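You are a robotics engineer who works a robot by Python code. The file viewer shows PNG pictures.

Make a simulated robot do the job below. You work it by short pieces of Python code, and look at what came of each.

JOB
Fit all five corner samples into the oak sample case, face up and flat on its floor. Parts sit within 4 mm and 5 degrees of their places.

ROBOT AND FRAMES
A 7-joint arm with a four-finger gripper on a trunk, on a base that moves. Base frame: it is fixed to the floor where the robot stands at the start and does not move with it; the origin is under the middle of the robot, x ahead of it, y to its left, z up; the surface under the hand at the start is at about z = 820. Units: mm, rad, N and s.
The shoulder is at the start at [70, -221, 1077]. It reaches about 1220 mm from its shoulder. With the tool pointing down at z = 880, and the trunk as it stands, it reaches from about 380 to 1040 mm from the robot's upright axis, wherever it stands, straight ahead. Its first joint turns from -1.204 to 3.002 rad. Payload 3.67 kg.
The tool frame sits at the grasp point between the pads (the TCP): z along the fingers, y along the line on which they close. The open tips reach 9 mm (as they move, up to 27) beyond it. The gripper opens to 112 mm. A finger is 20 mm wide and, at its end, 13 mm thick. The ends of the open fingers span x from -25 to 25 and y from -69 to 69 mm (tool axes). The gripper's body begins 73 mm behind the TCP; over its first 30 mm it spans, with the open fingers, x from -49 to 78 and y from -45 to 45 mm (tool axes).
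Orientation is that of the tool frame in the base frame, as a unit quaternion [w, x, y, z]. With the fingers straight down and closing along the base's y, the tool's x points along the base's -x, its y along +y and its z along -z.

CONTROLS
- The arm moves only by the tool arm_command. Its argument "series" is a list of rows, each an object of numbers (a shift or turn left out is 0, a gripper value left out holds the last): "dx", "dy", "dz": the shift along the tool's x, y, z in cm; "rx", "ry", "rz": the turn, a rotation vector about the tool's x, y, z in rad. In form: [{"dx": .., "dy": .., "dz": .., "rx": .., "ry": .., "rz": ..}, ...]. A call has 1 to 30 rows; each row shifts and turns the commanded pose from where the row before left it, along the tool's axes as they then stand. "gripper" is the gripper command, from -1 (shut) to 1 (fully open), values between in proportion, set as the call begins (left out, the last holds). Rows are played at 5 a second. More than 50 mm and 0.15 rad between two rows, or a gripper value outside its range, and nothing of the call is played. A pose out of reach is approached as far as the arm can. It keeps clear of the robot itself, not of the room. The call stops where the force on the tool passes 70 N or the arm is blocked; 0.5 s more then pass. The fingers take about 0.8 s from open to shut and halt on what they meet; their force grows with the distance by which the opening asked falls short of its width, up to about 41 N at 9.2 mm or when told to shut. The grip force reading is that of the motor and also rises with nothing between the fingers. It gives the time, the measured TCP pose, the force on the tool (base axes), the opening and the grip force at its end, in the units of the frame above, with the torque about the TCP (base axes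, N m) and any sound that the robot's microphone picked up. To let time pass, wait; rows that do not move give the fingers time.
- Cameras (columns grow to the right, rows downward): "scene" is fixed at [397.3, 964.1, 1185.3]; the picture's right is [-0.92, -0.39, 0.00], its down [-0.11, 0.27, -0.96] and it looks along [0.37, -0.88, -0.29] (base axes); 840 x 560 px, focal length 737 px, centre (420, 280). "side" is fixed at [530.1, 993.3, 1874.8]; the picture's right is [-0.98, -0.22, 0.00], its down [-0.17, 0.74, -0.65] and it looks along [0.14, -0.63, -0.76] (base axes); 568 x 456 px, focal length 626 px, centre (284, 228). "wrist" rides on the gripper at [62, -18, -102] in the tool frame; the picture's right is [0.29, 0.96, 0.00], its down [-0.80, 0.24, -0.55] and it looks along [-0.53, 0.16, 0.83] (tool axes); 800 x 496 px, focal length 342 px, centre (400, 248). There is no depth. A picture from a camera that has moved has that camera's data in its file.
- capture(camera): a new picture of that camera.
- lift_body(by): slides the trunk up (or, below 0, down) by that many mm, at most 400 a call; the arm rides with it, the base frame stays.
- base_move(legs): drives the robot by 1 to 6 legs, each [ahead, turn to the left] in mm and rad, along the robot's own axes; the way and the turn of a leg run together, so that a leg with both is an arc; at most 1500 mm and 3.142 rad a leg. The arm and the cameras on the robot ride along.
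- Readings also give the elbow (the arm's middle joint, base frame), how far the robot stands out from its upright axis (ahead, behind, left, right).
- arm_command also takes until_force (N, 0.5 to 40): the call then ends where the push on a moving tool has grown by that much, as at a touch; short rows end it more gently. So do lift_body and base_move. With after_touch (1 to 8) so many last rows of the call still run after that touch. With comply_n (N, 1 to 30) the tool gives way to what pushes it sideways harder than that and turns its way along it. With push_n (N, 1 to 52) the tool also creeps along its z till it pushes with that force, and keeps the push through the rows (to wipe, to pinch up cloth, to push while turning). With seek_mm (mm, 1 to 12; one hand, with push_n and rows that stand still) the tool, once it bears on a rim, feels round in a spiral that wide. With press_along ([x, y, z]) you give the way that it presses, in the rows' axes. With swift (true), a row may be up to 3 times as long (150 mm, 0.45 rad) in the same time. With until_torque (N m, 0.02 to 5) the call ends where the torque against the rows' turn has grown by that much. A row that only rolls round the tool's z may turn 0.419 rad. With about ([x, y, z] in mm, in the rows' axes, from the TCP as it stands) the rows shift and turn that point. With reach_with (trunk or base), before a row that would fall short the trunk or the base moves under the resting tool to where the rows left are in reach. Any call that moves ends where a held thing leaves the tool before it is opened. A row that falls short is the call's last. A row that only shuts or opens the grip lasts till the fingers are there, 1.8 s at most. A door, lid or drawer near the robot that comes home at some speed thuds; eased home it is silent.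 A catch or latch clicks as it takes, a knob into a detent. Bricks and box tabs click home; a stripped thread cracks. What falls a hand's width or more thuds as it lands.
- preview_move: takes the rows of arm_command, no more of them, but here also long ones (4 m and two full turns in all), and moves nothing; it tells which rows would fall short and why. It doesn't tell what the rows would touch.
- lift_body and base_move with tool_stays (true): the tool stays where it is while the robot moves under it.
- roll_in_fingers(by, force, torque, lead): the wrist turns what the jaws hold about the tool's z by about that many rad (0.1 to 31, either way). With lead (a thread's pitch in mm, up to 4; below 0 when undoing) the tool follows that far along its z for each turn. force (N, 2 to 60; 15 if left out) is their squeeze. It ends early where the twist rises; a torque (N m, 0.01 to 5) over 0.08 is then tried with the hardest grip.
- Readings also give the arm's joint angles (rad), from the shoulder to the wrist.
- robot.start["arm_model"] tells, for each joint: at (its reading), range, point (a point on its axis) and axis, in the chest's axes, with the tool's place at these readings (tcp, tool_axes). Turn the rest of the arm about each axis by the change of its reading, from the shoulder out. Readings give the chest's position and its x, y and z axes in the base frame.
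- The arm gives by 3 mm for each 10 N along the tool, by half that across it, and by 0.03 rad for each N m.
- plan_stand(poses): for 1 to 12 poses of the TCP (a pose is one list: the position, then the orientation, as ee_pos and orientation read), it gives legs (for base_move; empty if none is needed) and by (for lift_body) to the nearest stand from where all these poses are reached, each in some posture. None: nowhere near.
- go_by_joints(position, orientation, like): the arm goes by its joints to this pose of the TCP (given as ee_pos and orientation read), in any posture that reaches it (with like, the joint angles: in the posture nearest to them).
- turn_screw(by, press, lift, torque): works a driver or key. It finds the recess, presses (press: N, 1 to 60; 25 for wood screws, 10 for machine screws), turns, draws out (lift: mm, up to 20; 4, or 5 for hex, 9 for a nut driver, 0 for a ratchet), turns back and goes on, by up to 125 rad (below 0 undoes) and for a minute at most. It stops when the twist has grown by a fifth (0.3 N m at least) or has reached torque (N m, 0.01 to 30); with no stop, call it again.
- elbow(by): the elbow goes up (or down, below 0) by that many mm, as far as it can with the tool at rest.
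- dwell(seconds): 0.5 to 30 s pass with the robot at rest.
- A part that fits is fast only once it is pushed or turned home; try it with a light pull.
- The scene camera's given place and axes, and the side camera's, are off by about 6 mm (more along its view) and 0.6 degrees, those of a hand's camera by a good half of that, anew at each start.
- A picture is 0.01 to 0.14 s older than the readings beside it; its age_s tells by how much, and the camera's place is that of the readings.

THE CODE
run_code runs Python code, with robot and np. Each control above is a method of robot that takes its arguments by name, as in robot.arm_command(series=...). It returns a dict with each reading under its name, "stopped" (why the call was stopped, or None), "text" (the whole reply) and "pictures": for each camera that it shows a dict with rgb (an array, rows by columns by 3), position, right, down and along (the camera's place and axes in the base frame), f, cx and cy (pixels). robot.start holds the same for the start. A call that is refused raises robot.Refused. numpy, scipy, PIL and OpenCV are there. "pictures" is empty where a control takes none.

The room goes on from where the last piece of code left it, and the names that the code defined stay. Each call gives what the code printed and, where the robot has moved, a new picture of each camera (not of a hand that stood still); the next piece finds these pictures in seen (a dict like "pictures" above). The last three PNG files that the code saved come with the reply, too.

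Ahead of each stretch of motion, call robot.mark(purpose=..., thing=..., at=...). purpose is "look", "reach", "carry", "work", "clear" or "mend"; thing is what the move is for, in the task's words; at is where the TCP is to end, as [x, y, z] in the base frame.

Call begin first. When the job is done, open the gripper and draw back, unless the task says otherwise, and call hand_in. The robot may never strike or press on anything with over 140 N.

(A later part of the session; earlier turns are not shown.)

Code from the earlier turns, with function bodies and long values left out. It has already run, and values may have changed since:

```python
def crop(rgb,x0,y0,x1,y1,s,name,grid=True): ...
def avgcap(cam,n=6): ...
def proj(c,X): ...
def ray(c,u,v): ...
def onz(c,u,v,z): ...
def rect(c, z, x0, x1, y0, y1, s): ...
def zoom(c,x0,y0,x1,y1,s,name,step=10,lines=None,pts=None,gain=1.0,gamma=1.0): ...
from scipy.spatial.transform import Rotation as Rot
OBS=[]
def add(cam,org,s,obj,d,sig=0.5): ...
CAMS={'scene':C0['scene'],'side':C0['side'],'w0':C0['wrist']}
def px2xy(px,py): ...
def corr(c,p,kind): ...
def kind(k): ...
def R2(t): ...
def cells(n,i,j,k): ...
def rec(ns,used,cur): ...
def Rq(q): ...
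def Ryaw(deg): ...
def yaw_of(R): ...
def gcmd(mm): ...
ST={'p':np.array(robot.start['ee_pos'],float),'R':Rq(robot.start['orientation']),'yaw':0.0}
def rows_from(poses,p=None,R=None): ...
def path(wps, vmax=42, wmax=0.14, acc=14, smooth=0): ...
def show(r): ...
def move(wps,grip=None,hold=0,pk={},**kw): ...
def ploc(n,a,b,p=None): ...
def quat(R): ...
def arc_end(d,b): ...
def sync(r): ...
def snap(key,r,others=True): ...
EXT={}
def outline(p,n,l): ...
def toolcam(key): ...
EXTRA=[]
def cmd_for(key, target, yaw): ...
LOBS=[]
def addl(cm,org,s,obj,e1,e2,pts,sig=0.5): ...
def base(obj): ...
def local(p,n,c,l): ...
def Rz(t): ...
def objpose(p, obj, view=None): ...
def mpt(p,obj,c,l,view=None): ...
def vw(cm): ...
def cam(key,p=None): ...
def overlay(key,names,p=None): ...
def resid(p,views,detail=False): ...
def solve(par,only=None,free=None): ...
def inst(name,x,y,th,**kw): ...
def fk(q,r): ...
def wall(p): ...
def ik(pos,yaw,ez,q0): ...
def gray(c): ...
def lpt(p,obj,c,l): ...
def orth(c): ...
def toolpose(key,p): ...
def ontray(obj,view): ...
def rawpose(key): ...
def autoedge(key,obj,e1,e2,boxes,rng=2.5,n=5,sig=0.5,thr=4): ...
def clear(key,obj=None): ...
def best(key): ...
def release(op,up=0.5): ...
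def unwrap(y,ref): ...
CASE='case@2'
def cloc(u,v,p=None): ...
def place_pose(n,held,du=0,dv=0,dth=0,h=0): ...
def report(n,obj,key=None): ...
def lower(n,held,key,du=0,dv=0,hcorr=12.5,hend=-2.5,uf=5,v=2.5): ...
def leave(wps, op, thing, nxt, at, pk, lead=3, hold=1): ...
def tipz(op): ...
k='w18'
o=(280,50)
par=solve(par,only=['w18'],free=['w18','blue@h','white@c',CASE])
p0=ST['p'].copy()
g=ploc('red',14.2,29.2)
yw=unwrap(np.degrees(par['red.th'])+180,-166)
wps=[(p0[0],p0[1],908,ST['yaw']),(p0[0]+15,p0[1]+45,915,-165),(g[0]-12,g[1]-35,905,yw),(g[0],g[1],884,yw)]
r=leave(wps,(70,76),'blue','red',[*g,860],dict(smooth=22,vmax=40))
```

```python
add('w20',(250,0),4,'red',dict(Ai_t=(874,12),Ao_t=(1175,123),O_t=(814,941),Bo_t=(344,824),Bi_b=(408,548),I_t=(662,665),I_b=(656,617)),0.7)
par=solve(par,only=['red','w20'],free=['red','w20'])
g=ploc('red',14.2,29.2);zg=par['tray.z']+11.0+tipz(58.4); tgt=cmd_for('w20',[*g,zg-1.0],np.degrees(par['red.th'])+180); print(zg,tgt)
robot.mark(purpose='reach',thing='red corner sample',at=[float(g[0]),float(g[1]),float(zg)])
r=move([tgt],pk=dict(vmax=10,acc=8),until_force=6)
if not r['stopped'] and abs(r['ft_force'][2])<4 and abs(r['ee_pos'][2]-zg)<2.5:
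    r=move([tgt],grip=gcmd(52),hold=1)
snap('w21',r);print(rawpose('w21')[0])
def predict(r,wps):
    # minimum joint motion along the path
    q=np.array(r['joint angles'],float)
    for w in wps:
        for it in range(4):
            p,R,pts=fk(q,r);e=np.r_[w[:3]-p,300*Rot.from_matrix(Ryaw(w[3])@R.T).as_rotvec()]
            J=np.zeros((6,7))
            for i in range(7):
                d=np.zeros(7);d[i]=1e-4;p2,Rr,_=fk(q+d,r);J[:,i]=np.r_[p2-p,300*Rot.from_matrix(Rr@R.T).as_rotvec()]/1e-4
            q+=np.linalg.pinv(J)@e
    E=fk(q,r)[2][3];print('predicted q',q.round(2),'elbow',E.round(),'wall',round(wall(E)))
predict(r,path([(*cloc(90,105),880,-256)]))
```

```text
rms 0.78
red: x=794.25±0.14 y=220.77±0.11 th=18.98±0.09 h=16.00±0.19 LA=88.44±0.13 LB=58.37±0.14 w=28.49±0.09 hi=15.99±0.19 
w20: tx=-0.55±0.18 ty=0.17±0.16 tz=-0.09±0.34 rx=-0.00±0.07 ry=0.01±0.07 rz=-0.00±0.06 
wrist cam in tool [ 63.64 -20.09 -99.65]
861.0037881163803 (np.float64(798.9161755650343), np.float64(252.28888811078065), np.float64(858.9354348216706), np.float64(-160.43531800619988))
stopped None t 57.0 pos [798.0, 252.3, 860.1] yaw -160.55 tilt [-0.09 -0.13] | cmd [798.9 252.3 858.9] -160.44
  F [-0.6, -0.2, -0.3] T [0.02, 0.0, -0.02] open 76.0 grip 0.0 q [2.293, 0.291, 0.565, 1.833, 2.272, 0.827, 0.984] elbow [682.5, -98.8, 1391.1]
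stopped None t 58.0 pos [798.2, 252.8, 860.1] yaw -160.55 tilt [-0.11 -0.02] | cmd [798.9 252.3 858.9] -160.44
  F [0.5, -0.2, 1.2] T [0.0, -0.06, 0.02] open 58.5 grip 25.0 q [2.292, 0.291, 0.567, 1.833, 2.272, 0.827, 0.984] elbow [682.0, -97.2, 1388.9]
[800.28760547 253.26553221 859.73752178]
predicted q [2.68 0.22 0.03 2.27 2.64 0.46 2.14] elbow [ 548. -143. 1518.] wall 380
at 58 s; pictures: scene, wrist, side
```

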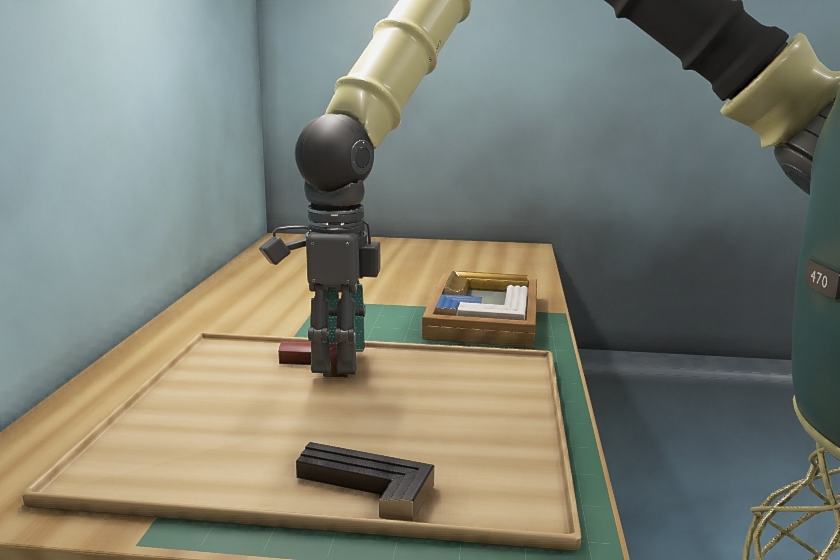

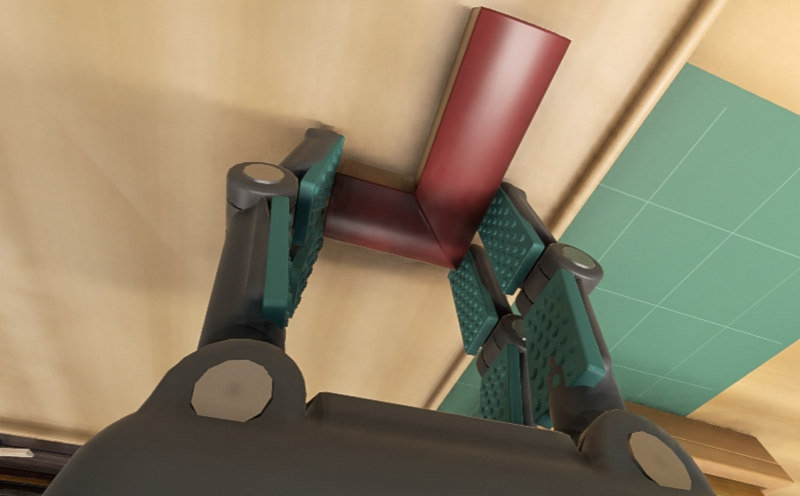

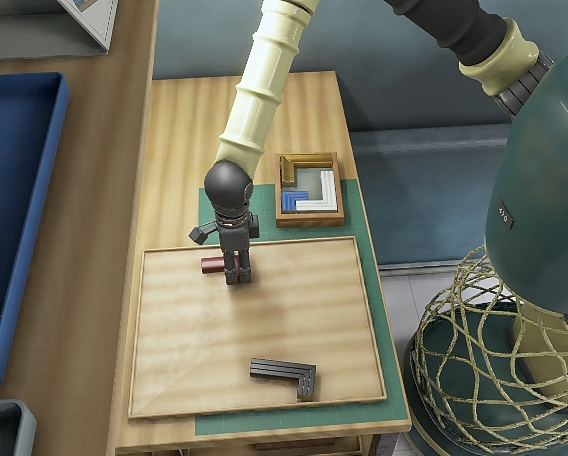

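```python
inst('red@h',14.5,29.2,180,z=-34.,rx=0.,ry=0.);EXTRA.append(ontray('red@h','w21'))
best('w21');ST['p'][0]-=1
T,y=place_pose('red','red@h',h=26,du=0.6);y=unwrap(y,-256);print(T,y)
robot.mark(purpose='carry',thing='red corner sample',at=[float(T[0]),float(T[1]),float(T[2]-26)])
p0=ST['p'].copy();y0=ST['yaw']
wps=[(p0[0],p0[1],892,y0),(p0[0]-10,p0[1]-35,912,y0-12),(T[0]+5,T[1]+16,914,y+5),(T[0],T[1],T[2],y)]
pk=dict(smooth=22,vmax=40,wmax=0.145)
print(robot.preview_move(series=rows_from([(q[:3],Ryaw(q[3])) for q in path(wps,**pk)]))['text'])
r=move(wps,pk=pk,hold=2);print('wall',wall(r['elbow']))
snap('w22',r);print(rawpose('w22')[0],yaw_of(rawpose('w22')[1]))
zoom(CAMS['w22'],280,0,600,340,5,'a.png',gamma=0.7,step=20)
zoom(CAMS['w22'],520,0,800,380,4,'b.png',gamma=0.8,step=20)
zoom(EXT['w22']['scene'],410,245,560,355,10,'c.png',gamma=0.8)
```

```text
[727.27699326  20.27135545 901.26009997] -256.0193105495553
every row is in reach
stopped None t 61.7 pos [724.7, 19.2, 901.4] yaw 103.97 tilt [0.07 0.09] | cmd [727.3  20.3 901.3] -256.02
  F [0.8, -0.1, -0.7] T [0.02, 0.01, 0.02] open 58.5 grip 24.8 q [2.719, 0.351, 0.101, 2.267, 2.429, 0.576, 2.337] elbow [549.9, -207.3, 1512.3]
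wall 318.49620000000004
[725.37722673  19.27137861 902.10051249] 103.97686134194188
at 62 s; pictures: scene, wrist, side, a.png, b.png, c.png
```

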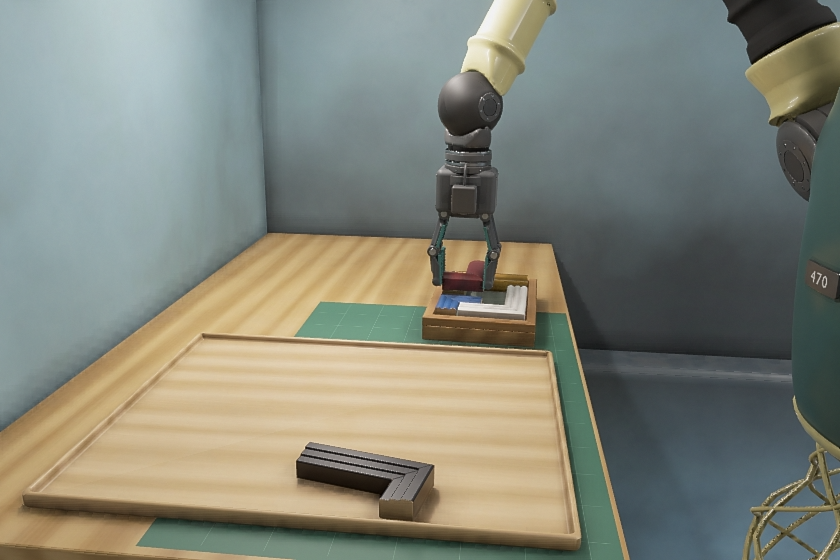

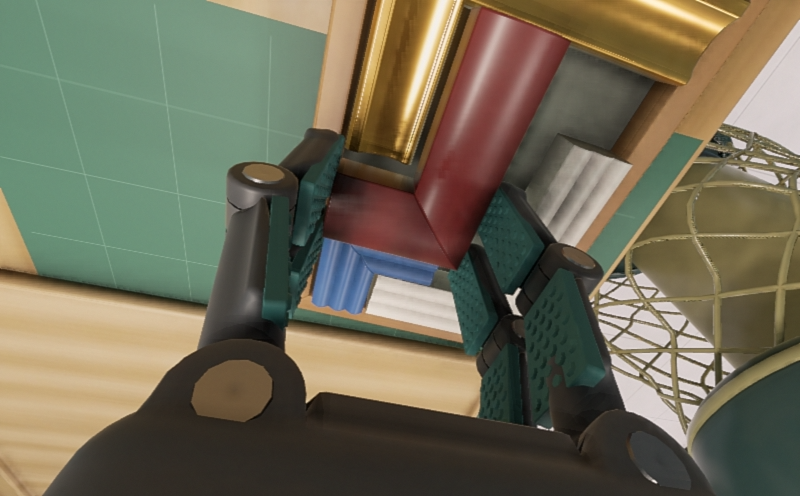

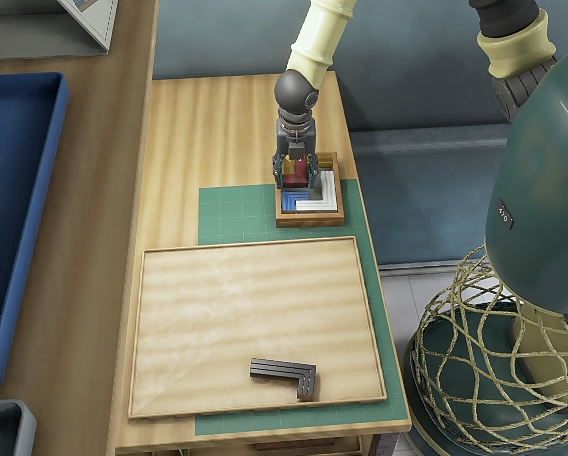

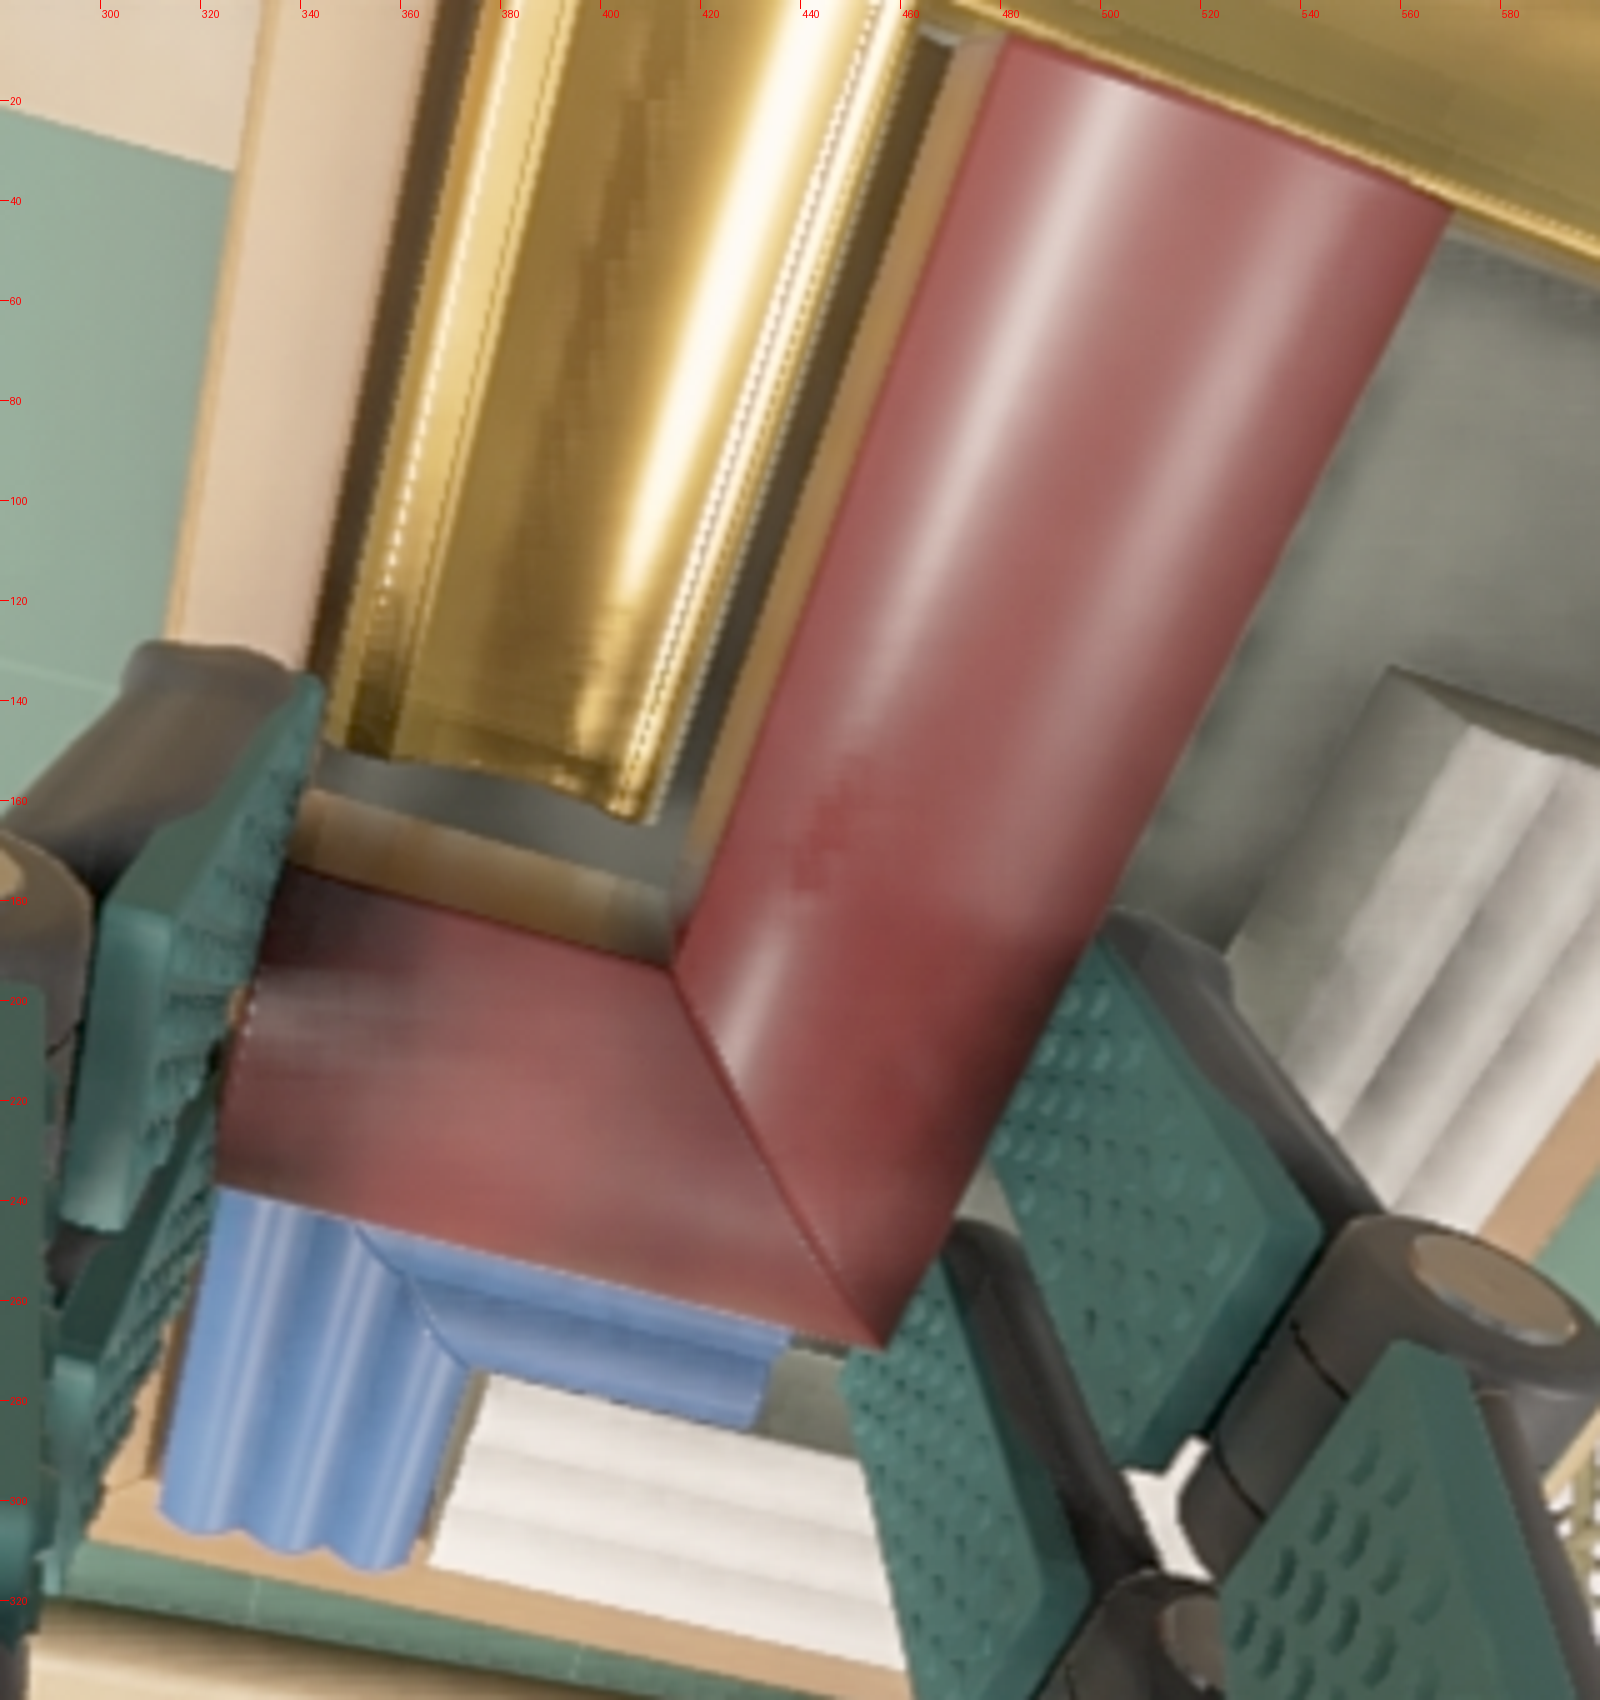

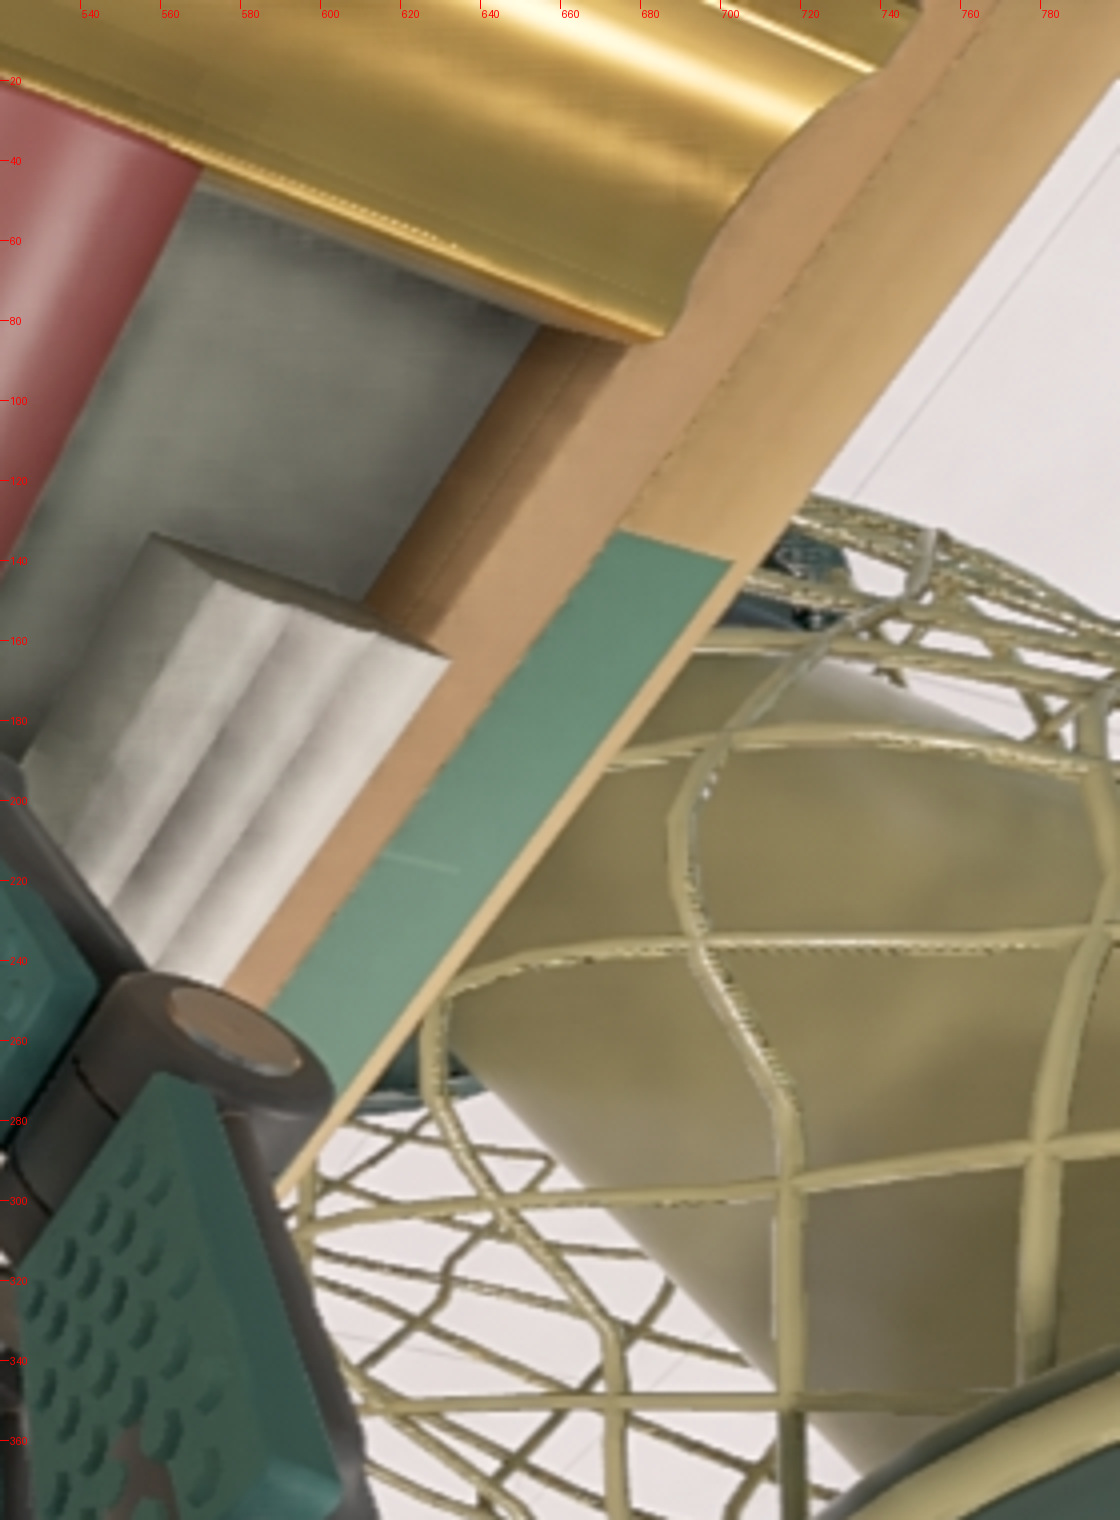

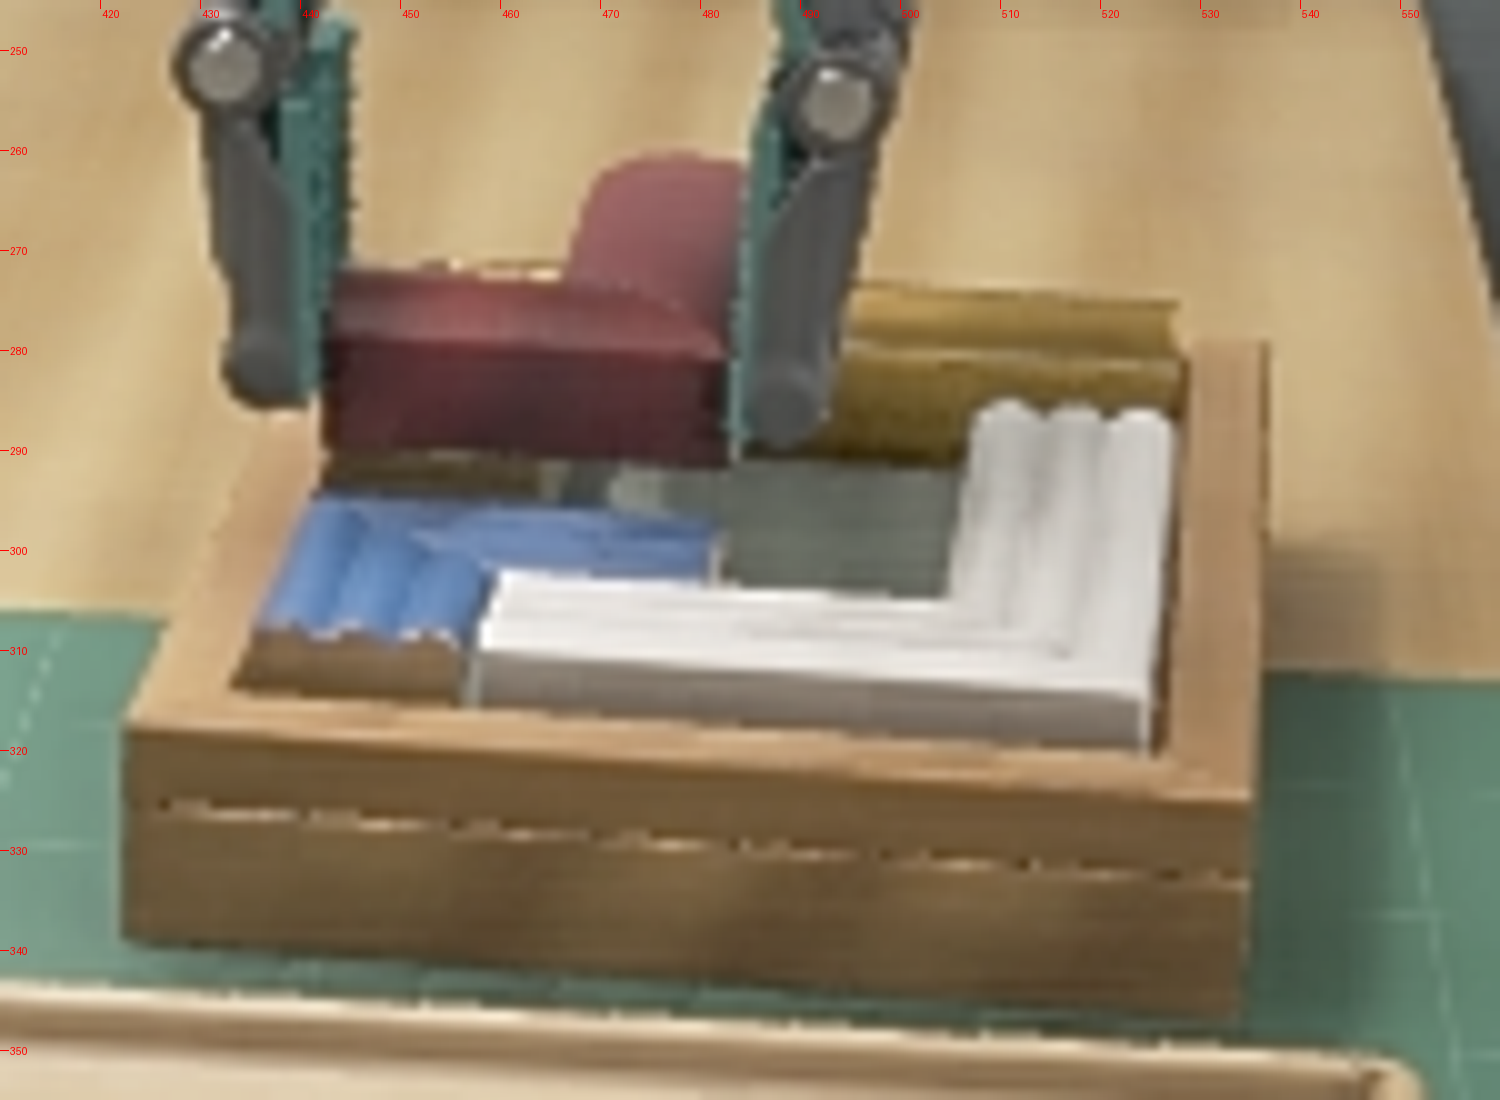

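```python
k='w22';o=(280,0)
g=cloc(119.5,120.6);inst('blue@c',g[0],g[1],104)
add(k,o,5,'red@h',dict(Ai_t=(1008,34),Ai_b=(957,44),Ao_t=(1453,205),O_t=(884,1351),I_t=(672,971),Bi_b=(313,788),Bi_t=(292,865),Bo_t=(212,1183)),0.6)
add(k,o,5,'gold@c',dict(Ao_t=(324,741),Ai_t=(655,824)),0.8);addl(k,o,5,'gold@c','O_t','Ao_t',[(472,5)],0.7);addl(k,o,5,'gold@c','I_t','Ai_t',[(920,40)],0.7)
addl(k,o,5,CASE,'pp_ot','pm_ot',[(261,5),(165,635)]);addl(k,o,5,CASE,'pp_it','pm_it',[(432,5),(305,660)]);add(k,o,5,CASE,dict(pp_ot=(85,1538),pp_it=(158,1474)),0.7);addl(k,o,5,CASE,'pp_ot','mp_ot',[(770,1697)])
add(k,o,5,'blue@c',dict(Ao_t=(158,1505),Ai_t=(415,1556),I_t=(468,1367),Bi_t=(754,1431)),0.7)
add(k,o,5,'white@c',dict(Bo_t=(430,1562),Bi_t=(487,1375)),0.7);addl(k,o,5,'white@c','O_t','Bo_t',[(905,1672)])
o=(520,0)
add(k,o,4,'white@c',dict(Ai_b=(151,531),Ai_t=(217,579),Ao_t=(452,659)),0.7);add(k,o,4,'gold@c',dict(Bi_t=(663,343)),0.9);addl(k,o,4,'gold@c','I_b','Bi_b',[(205,188),(535,322)],0.7)
for l,P_ in {'if':[(540,327),(365,597)],'it':[(628,347),(425,640)],'ot':[(618,530),(270,1010),(990,10)]}.items(): addl(k,o,4,CASE,'mp_'+l,'mm_'+l,P_,0.6)
add('scene:'+k,(410,245),10,'red@h',dict(Bo_b=(321,452),O_b=(728,466)));add('scene:'+k,(410,245),10,'blue@c',dict(Ao_t=(249,638),Ai_t=(463,648)))
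par=solve(par,only=['case',CASE,'red@h','wrist',k],free=['case',CASE,'red@h','red','wrist',k,'w18','w14','w21','gold@c','white@c','blue@c','tray','blue@h','white@h'])
report('red','red@h',k)
for n in['gold','white','blue']: report(n,n+'@c')
print(toolpose(k,par)[0]-ST['p'],np.degrees(toolpose(k,par)[1][:2,2]))
print([(l[1],l[2],l[3],round(float(l[4]),1)) for l in resid(par,[],True) if k in l[0] and abs(l[4])>0.9])
```

```text
rms 0.98
case: x=700.64±0.06 y=-0.05±0.06 th=14.21±0.03 ox=74.30±0.06 oy=104.27±0.08 ix=62.47±0.07 iy=92.39±0.08 fx=60.37±0.07 fy=90.45±0.09 zt=852.48±0.11 zf=841.32±0.14 zb=821.10±0.29 zc=849.87±0.20 
case@2: x=701.16±0.20 y=-1.32±0.30 th=14.03±0.06 
red@h: x=15.51±0.14 y=29.21±0.18 th=179.85±0.13 z=-33.86±0.27 rx=0.19±0.30 ry=0.04±0.23 
w22: tx=1.00±0.23 ty=-0.03±0.31 tz=-0.16±0.19 rx=-0.02±0.07 ry=-0.02±0.07 rz=-0.05±0.08 
wrist: tx=-0.21±0.07 ty=-5.63±0.08 tz=1.23±0.08 rx=-0.10±0.02 ry=-0.08±0.01 rz=0.05±0.02 
wrist cam in tool [ 63.63 -20.09 -99.66]
   red@h O uv [ 60.3 119.4] off [-0.41  0.13] h 26.7
   red@h Ao uv [60.  30.9] off [-0.79  0.13] h 26.8
   red@h Bo uv [118.7 119.1] off [-0.41 -0.13] h 26.6
   gold@c O uv [118.4   0.3] off [-0.84 -0.47] h 0.0
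   gold@c Ao uv [118.8  88.9] off [-0.39 -0.47] h 0.0
   gold@c Bo uv [-0.1  0.9] off [-0.84  0.12] h 0.0
   white@c O uv [-1.000e-01  1.799e+02] off [-0.77  0.52] h 0.0
   white@c Ao uv [-0.5 61.1] off [-1.18  0.52] h 0.0
   white@c Bo uv [ 88.6 179.6] off [-0.77  0.22] h 0.0
   blue@c O uv [118.6 120.5] off [-0.69 -0.2 ] h 0.0
   blue@c Ao uv [119.6 179.1] off [ 0.29 -0.21] h 0.0
   blue@c Bo uv [ 60.1 121.5] off [-0.68  0.78] h 0.0
[-0.90410174 -1.03413123  0.68352136] [0.14845402 0.00990494]
[('red@h', 'Bi_t', 'u', -2.1), ('case@2', 'pp_ot', 'u', -11.0), ('case@2', 'pp_ot', 'v', -2.1), ('case@2', 'pp_it', 'u', -2.8), ('blue@c', 'Ai_t', 'u', -1.3), ('blue@c', 'Ai_t', 'v', 1.1), ('blue@c', 'I_t', 'u', 1.9), ('blue@c', 'Bi_t', 'u', -1.6), ('white@c', 'Bo_t', 'v', 1.2), ('white@c', 'Bi_t', 'u', 1.1), ('gold@c', 'Bi_t', 'u', -1.4), ('gold@c', 'O_t-Ao_t', 'n', 2.2), ('gold@c', 'I_t-Ai_t', 'n', -1.3), ('case@2', 'pp_ot-mp_ot', 'n', 2.7), ('gold@c', 'I_b-Bi_b', 'n', 2.0), ('case@2', 'mp_ot-mm_ot', 'n', -1.6)]
at 62 s; pictures: none, as the robot has not moved
```

```python
OBS[:]=[o for o in OBS if not(o[0]==k and o[1]==CASE and o[2]=='pp')]
OBS[:]=[o for o in OBS if not(o[0]==k and o[1]=='red@h' and o[2]=='Bi' and o[3]=='t')]
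LOBS[:]=[l for l in LOBS if not(l[0]==k and l[1]==CASE and l[2]==('pp','ot') and l[3]==('mp','ot'))]
autoedge(k,CASE,'pp_ot','mp_ot',[(305,280,455,360)],rng=3.5)
par=solve(par,only=[CASE,'red@h',k],free=['case',CASE,'red@h','red','wrist',k,'w18','w14','w21','gold@c','white@c','blue@c','tray','blue@h','white@h'])
report('red','red@h',k)
for n in['gold','white','blue']: report(n,n+'@c')
print([(l[1],l[2],l[3],round(float(l[4]),1)) for l in resid(par,[],True) if k in l[0] and abs(l[4])>0.9])
zoom(CAMS[k],280,0,700,360,4,'a.png',gamma=0.7,step=20,lines=overlay(k,[CASE,'gold@c','blue@c','white@c','red@h']))
```

```text
pp_ot mp_ot [-0.2, -0.1, -0.0, 0.1, 0.2]
rms 0.81
case@2: x=701.15±0.20 y=-1.34±0.30 th=14.00±0.06 
red@h: x=15.51±0.14 y=29.16±0.18 th=179.80±0.13 z=-33.79±0.29 rx=0.27±0.32 ry=-0.01±0.24 
w22: tx=0.90±0.23 ty=-0.01±0.30 tz=-0.16±0.17 rx=-0.02±0.06 ry=-0.02±0.07 rz=-0.01±0.06 
wrist cam in tool [ 63.63 -20.09 -99.66]
   red@h O uv [ 60.3 119.4] off [-0.45  0.17] h 26.7
   red@h Ao uv [60. 31.] off [-0.79  0.17] h 26.8
   red@h Bo uv [118.7 119.2] off [-0.45 -0.05] h 26.6
   gold@c O uv [118.4   0.4] off [-0.8  -0.42] h 0.0
   gold@c Ao uv [118.8  89. ] off [-0.4  -0.42] h 0.0
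   gold@c Bo uv [-0.   0.9] off [-0.79  0.1 ] h 0.0
   white@c O uv [ -0.2 179.9] off [-0.85  0.5 ] h 0.0
   white@c Ao uv [-0.6 61.1] off [-1.19  0.5 ] h 0.0
   white@c Bo uv [ 88.5 179.6] off [-0.85  0.24] h 0.0
   blue@c O uv [118.5 120.6] off [-0.77 -0.09] h 0.0
   blue@c Ao uv [119.4 179.2] off [ 0.15 -0.1 ] h 0.0
   blue@c Bo uv [ 60.  121.6] off [-0.76  0.83] h 0.0
[('blue@c', 'Ai_t', 'u', -1.3), ('blue@c', 'Ai_t', 'v', 1.1), ('blue@c', 'I_t', 'u', 1.9), ('blue@c', 'Bi_t', 'u', -1.7), ('white@c', 'Bo_t', 'v', 1.1), ('white@c', 'Bi_t', 'u', 1.0), ('gold@c', 'Bi_t', 'u', -1.4), ('gold@c', 'O_t-Ao_t', 'n', 2.2), ('gold@c', 'I_t-Ai_t', 'n', -1.4), ('gold@c', 'I_b-Bi_b', 'n', 1.9), ('case@2', 'mp_ot-mm_ot', 'n', -1.7)]
at 62 s; pictures: a.png
```

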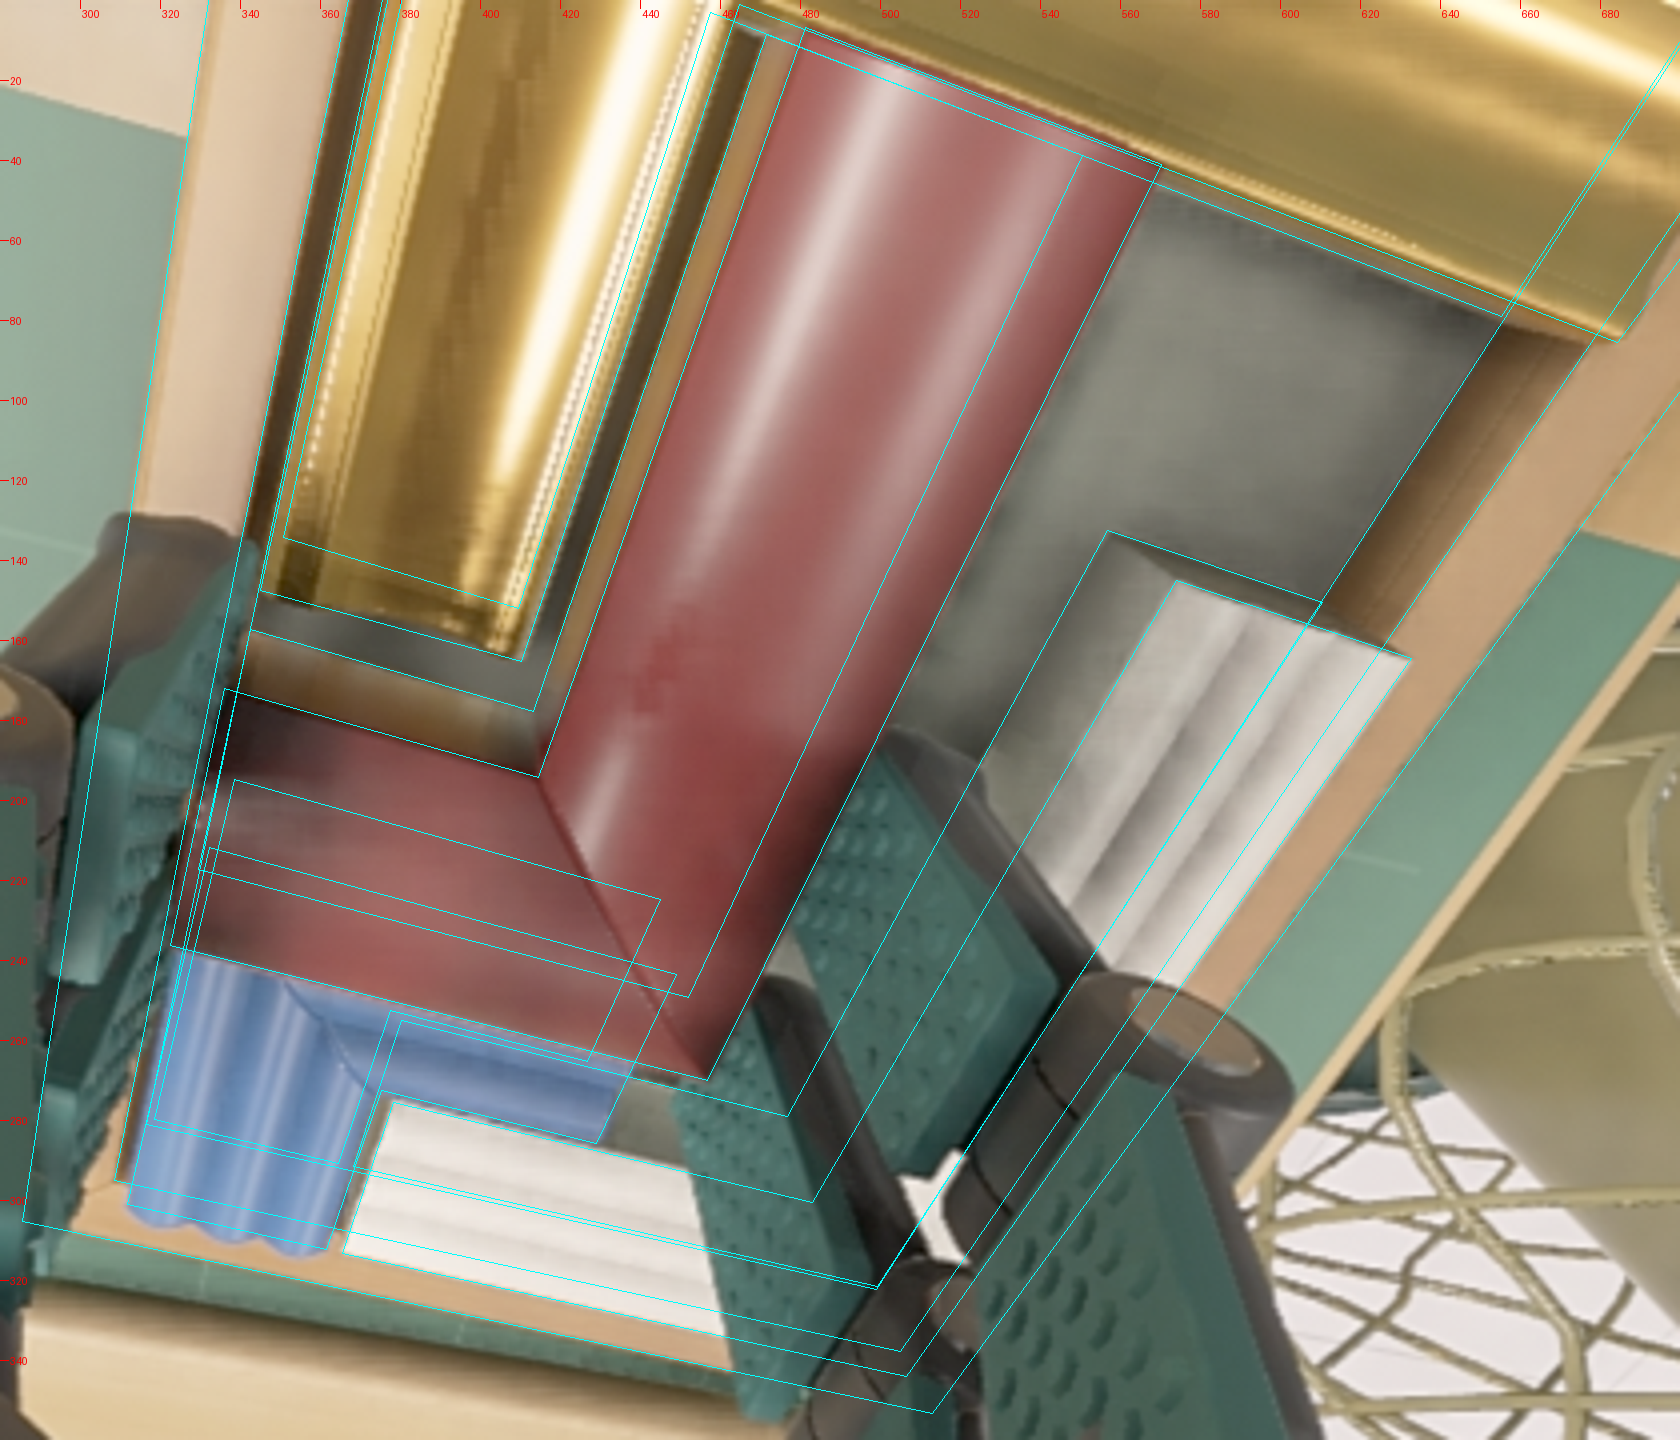

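```python
r=lower('red','red@h','w22',du=-0.1,dv=-0.1,hcorr=23,v=3)
snap('w23',r);report('red','red@h','w23')
zoom(CAMS['w23'],260,0,760,380,3,'a.png',gamma=0.8,step=20)
zoom(EXT['w23']['scene'],410,255,560,355,10,'c.png',gamma=0.8)
```

```text
[726.80273397  19.21500594 875.10779445] (np.float64(727.800184935845), np.float64(20.22093955240104), np.float64(874.4318717977851), np.float64(-255.7994821690462))
stopped stopped in row 8: the force on the tool changed by as much as was asked; the commanded pose now lies on the row's line, as far along as the tool got t 63.8 pos [727.1, 19.9, 885.5] yaw 103.97 tilt [0.16 0.02] | cmd [727.8  20.2 885.5] -255.8
  F [-0.8, -0.6, 1.9] T [0.04, -0.02, 0.02] open 58.5 grip 24.6 q [2.69, 0.34, 0.093, 2.269, 2.414, 0.538, 2.347] elbow [560.4, -199.7, 1504.4]
   red@h O uv [ 61.5 118.6] off [ 0.72 -0.68] h 10.8
   red@h Ao uv [61.3 30.1] off [ 0.57 -0.68] h 10.9
   red@h Bo uv [119.8 118.5] off [ 0.72 -0.78] h 10.8
at 64 s; pictures: scene, wrist, side, a.png, c.png
```

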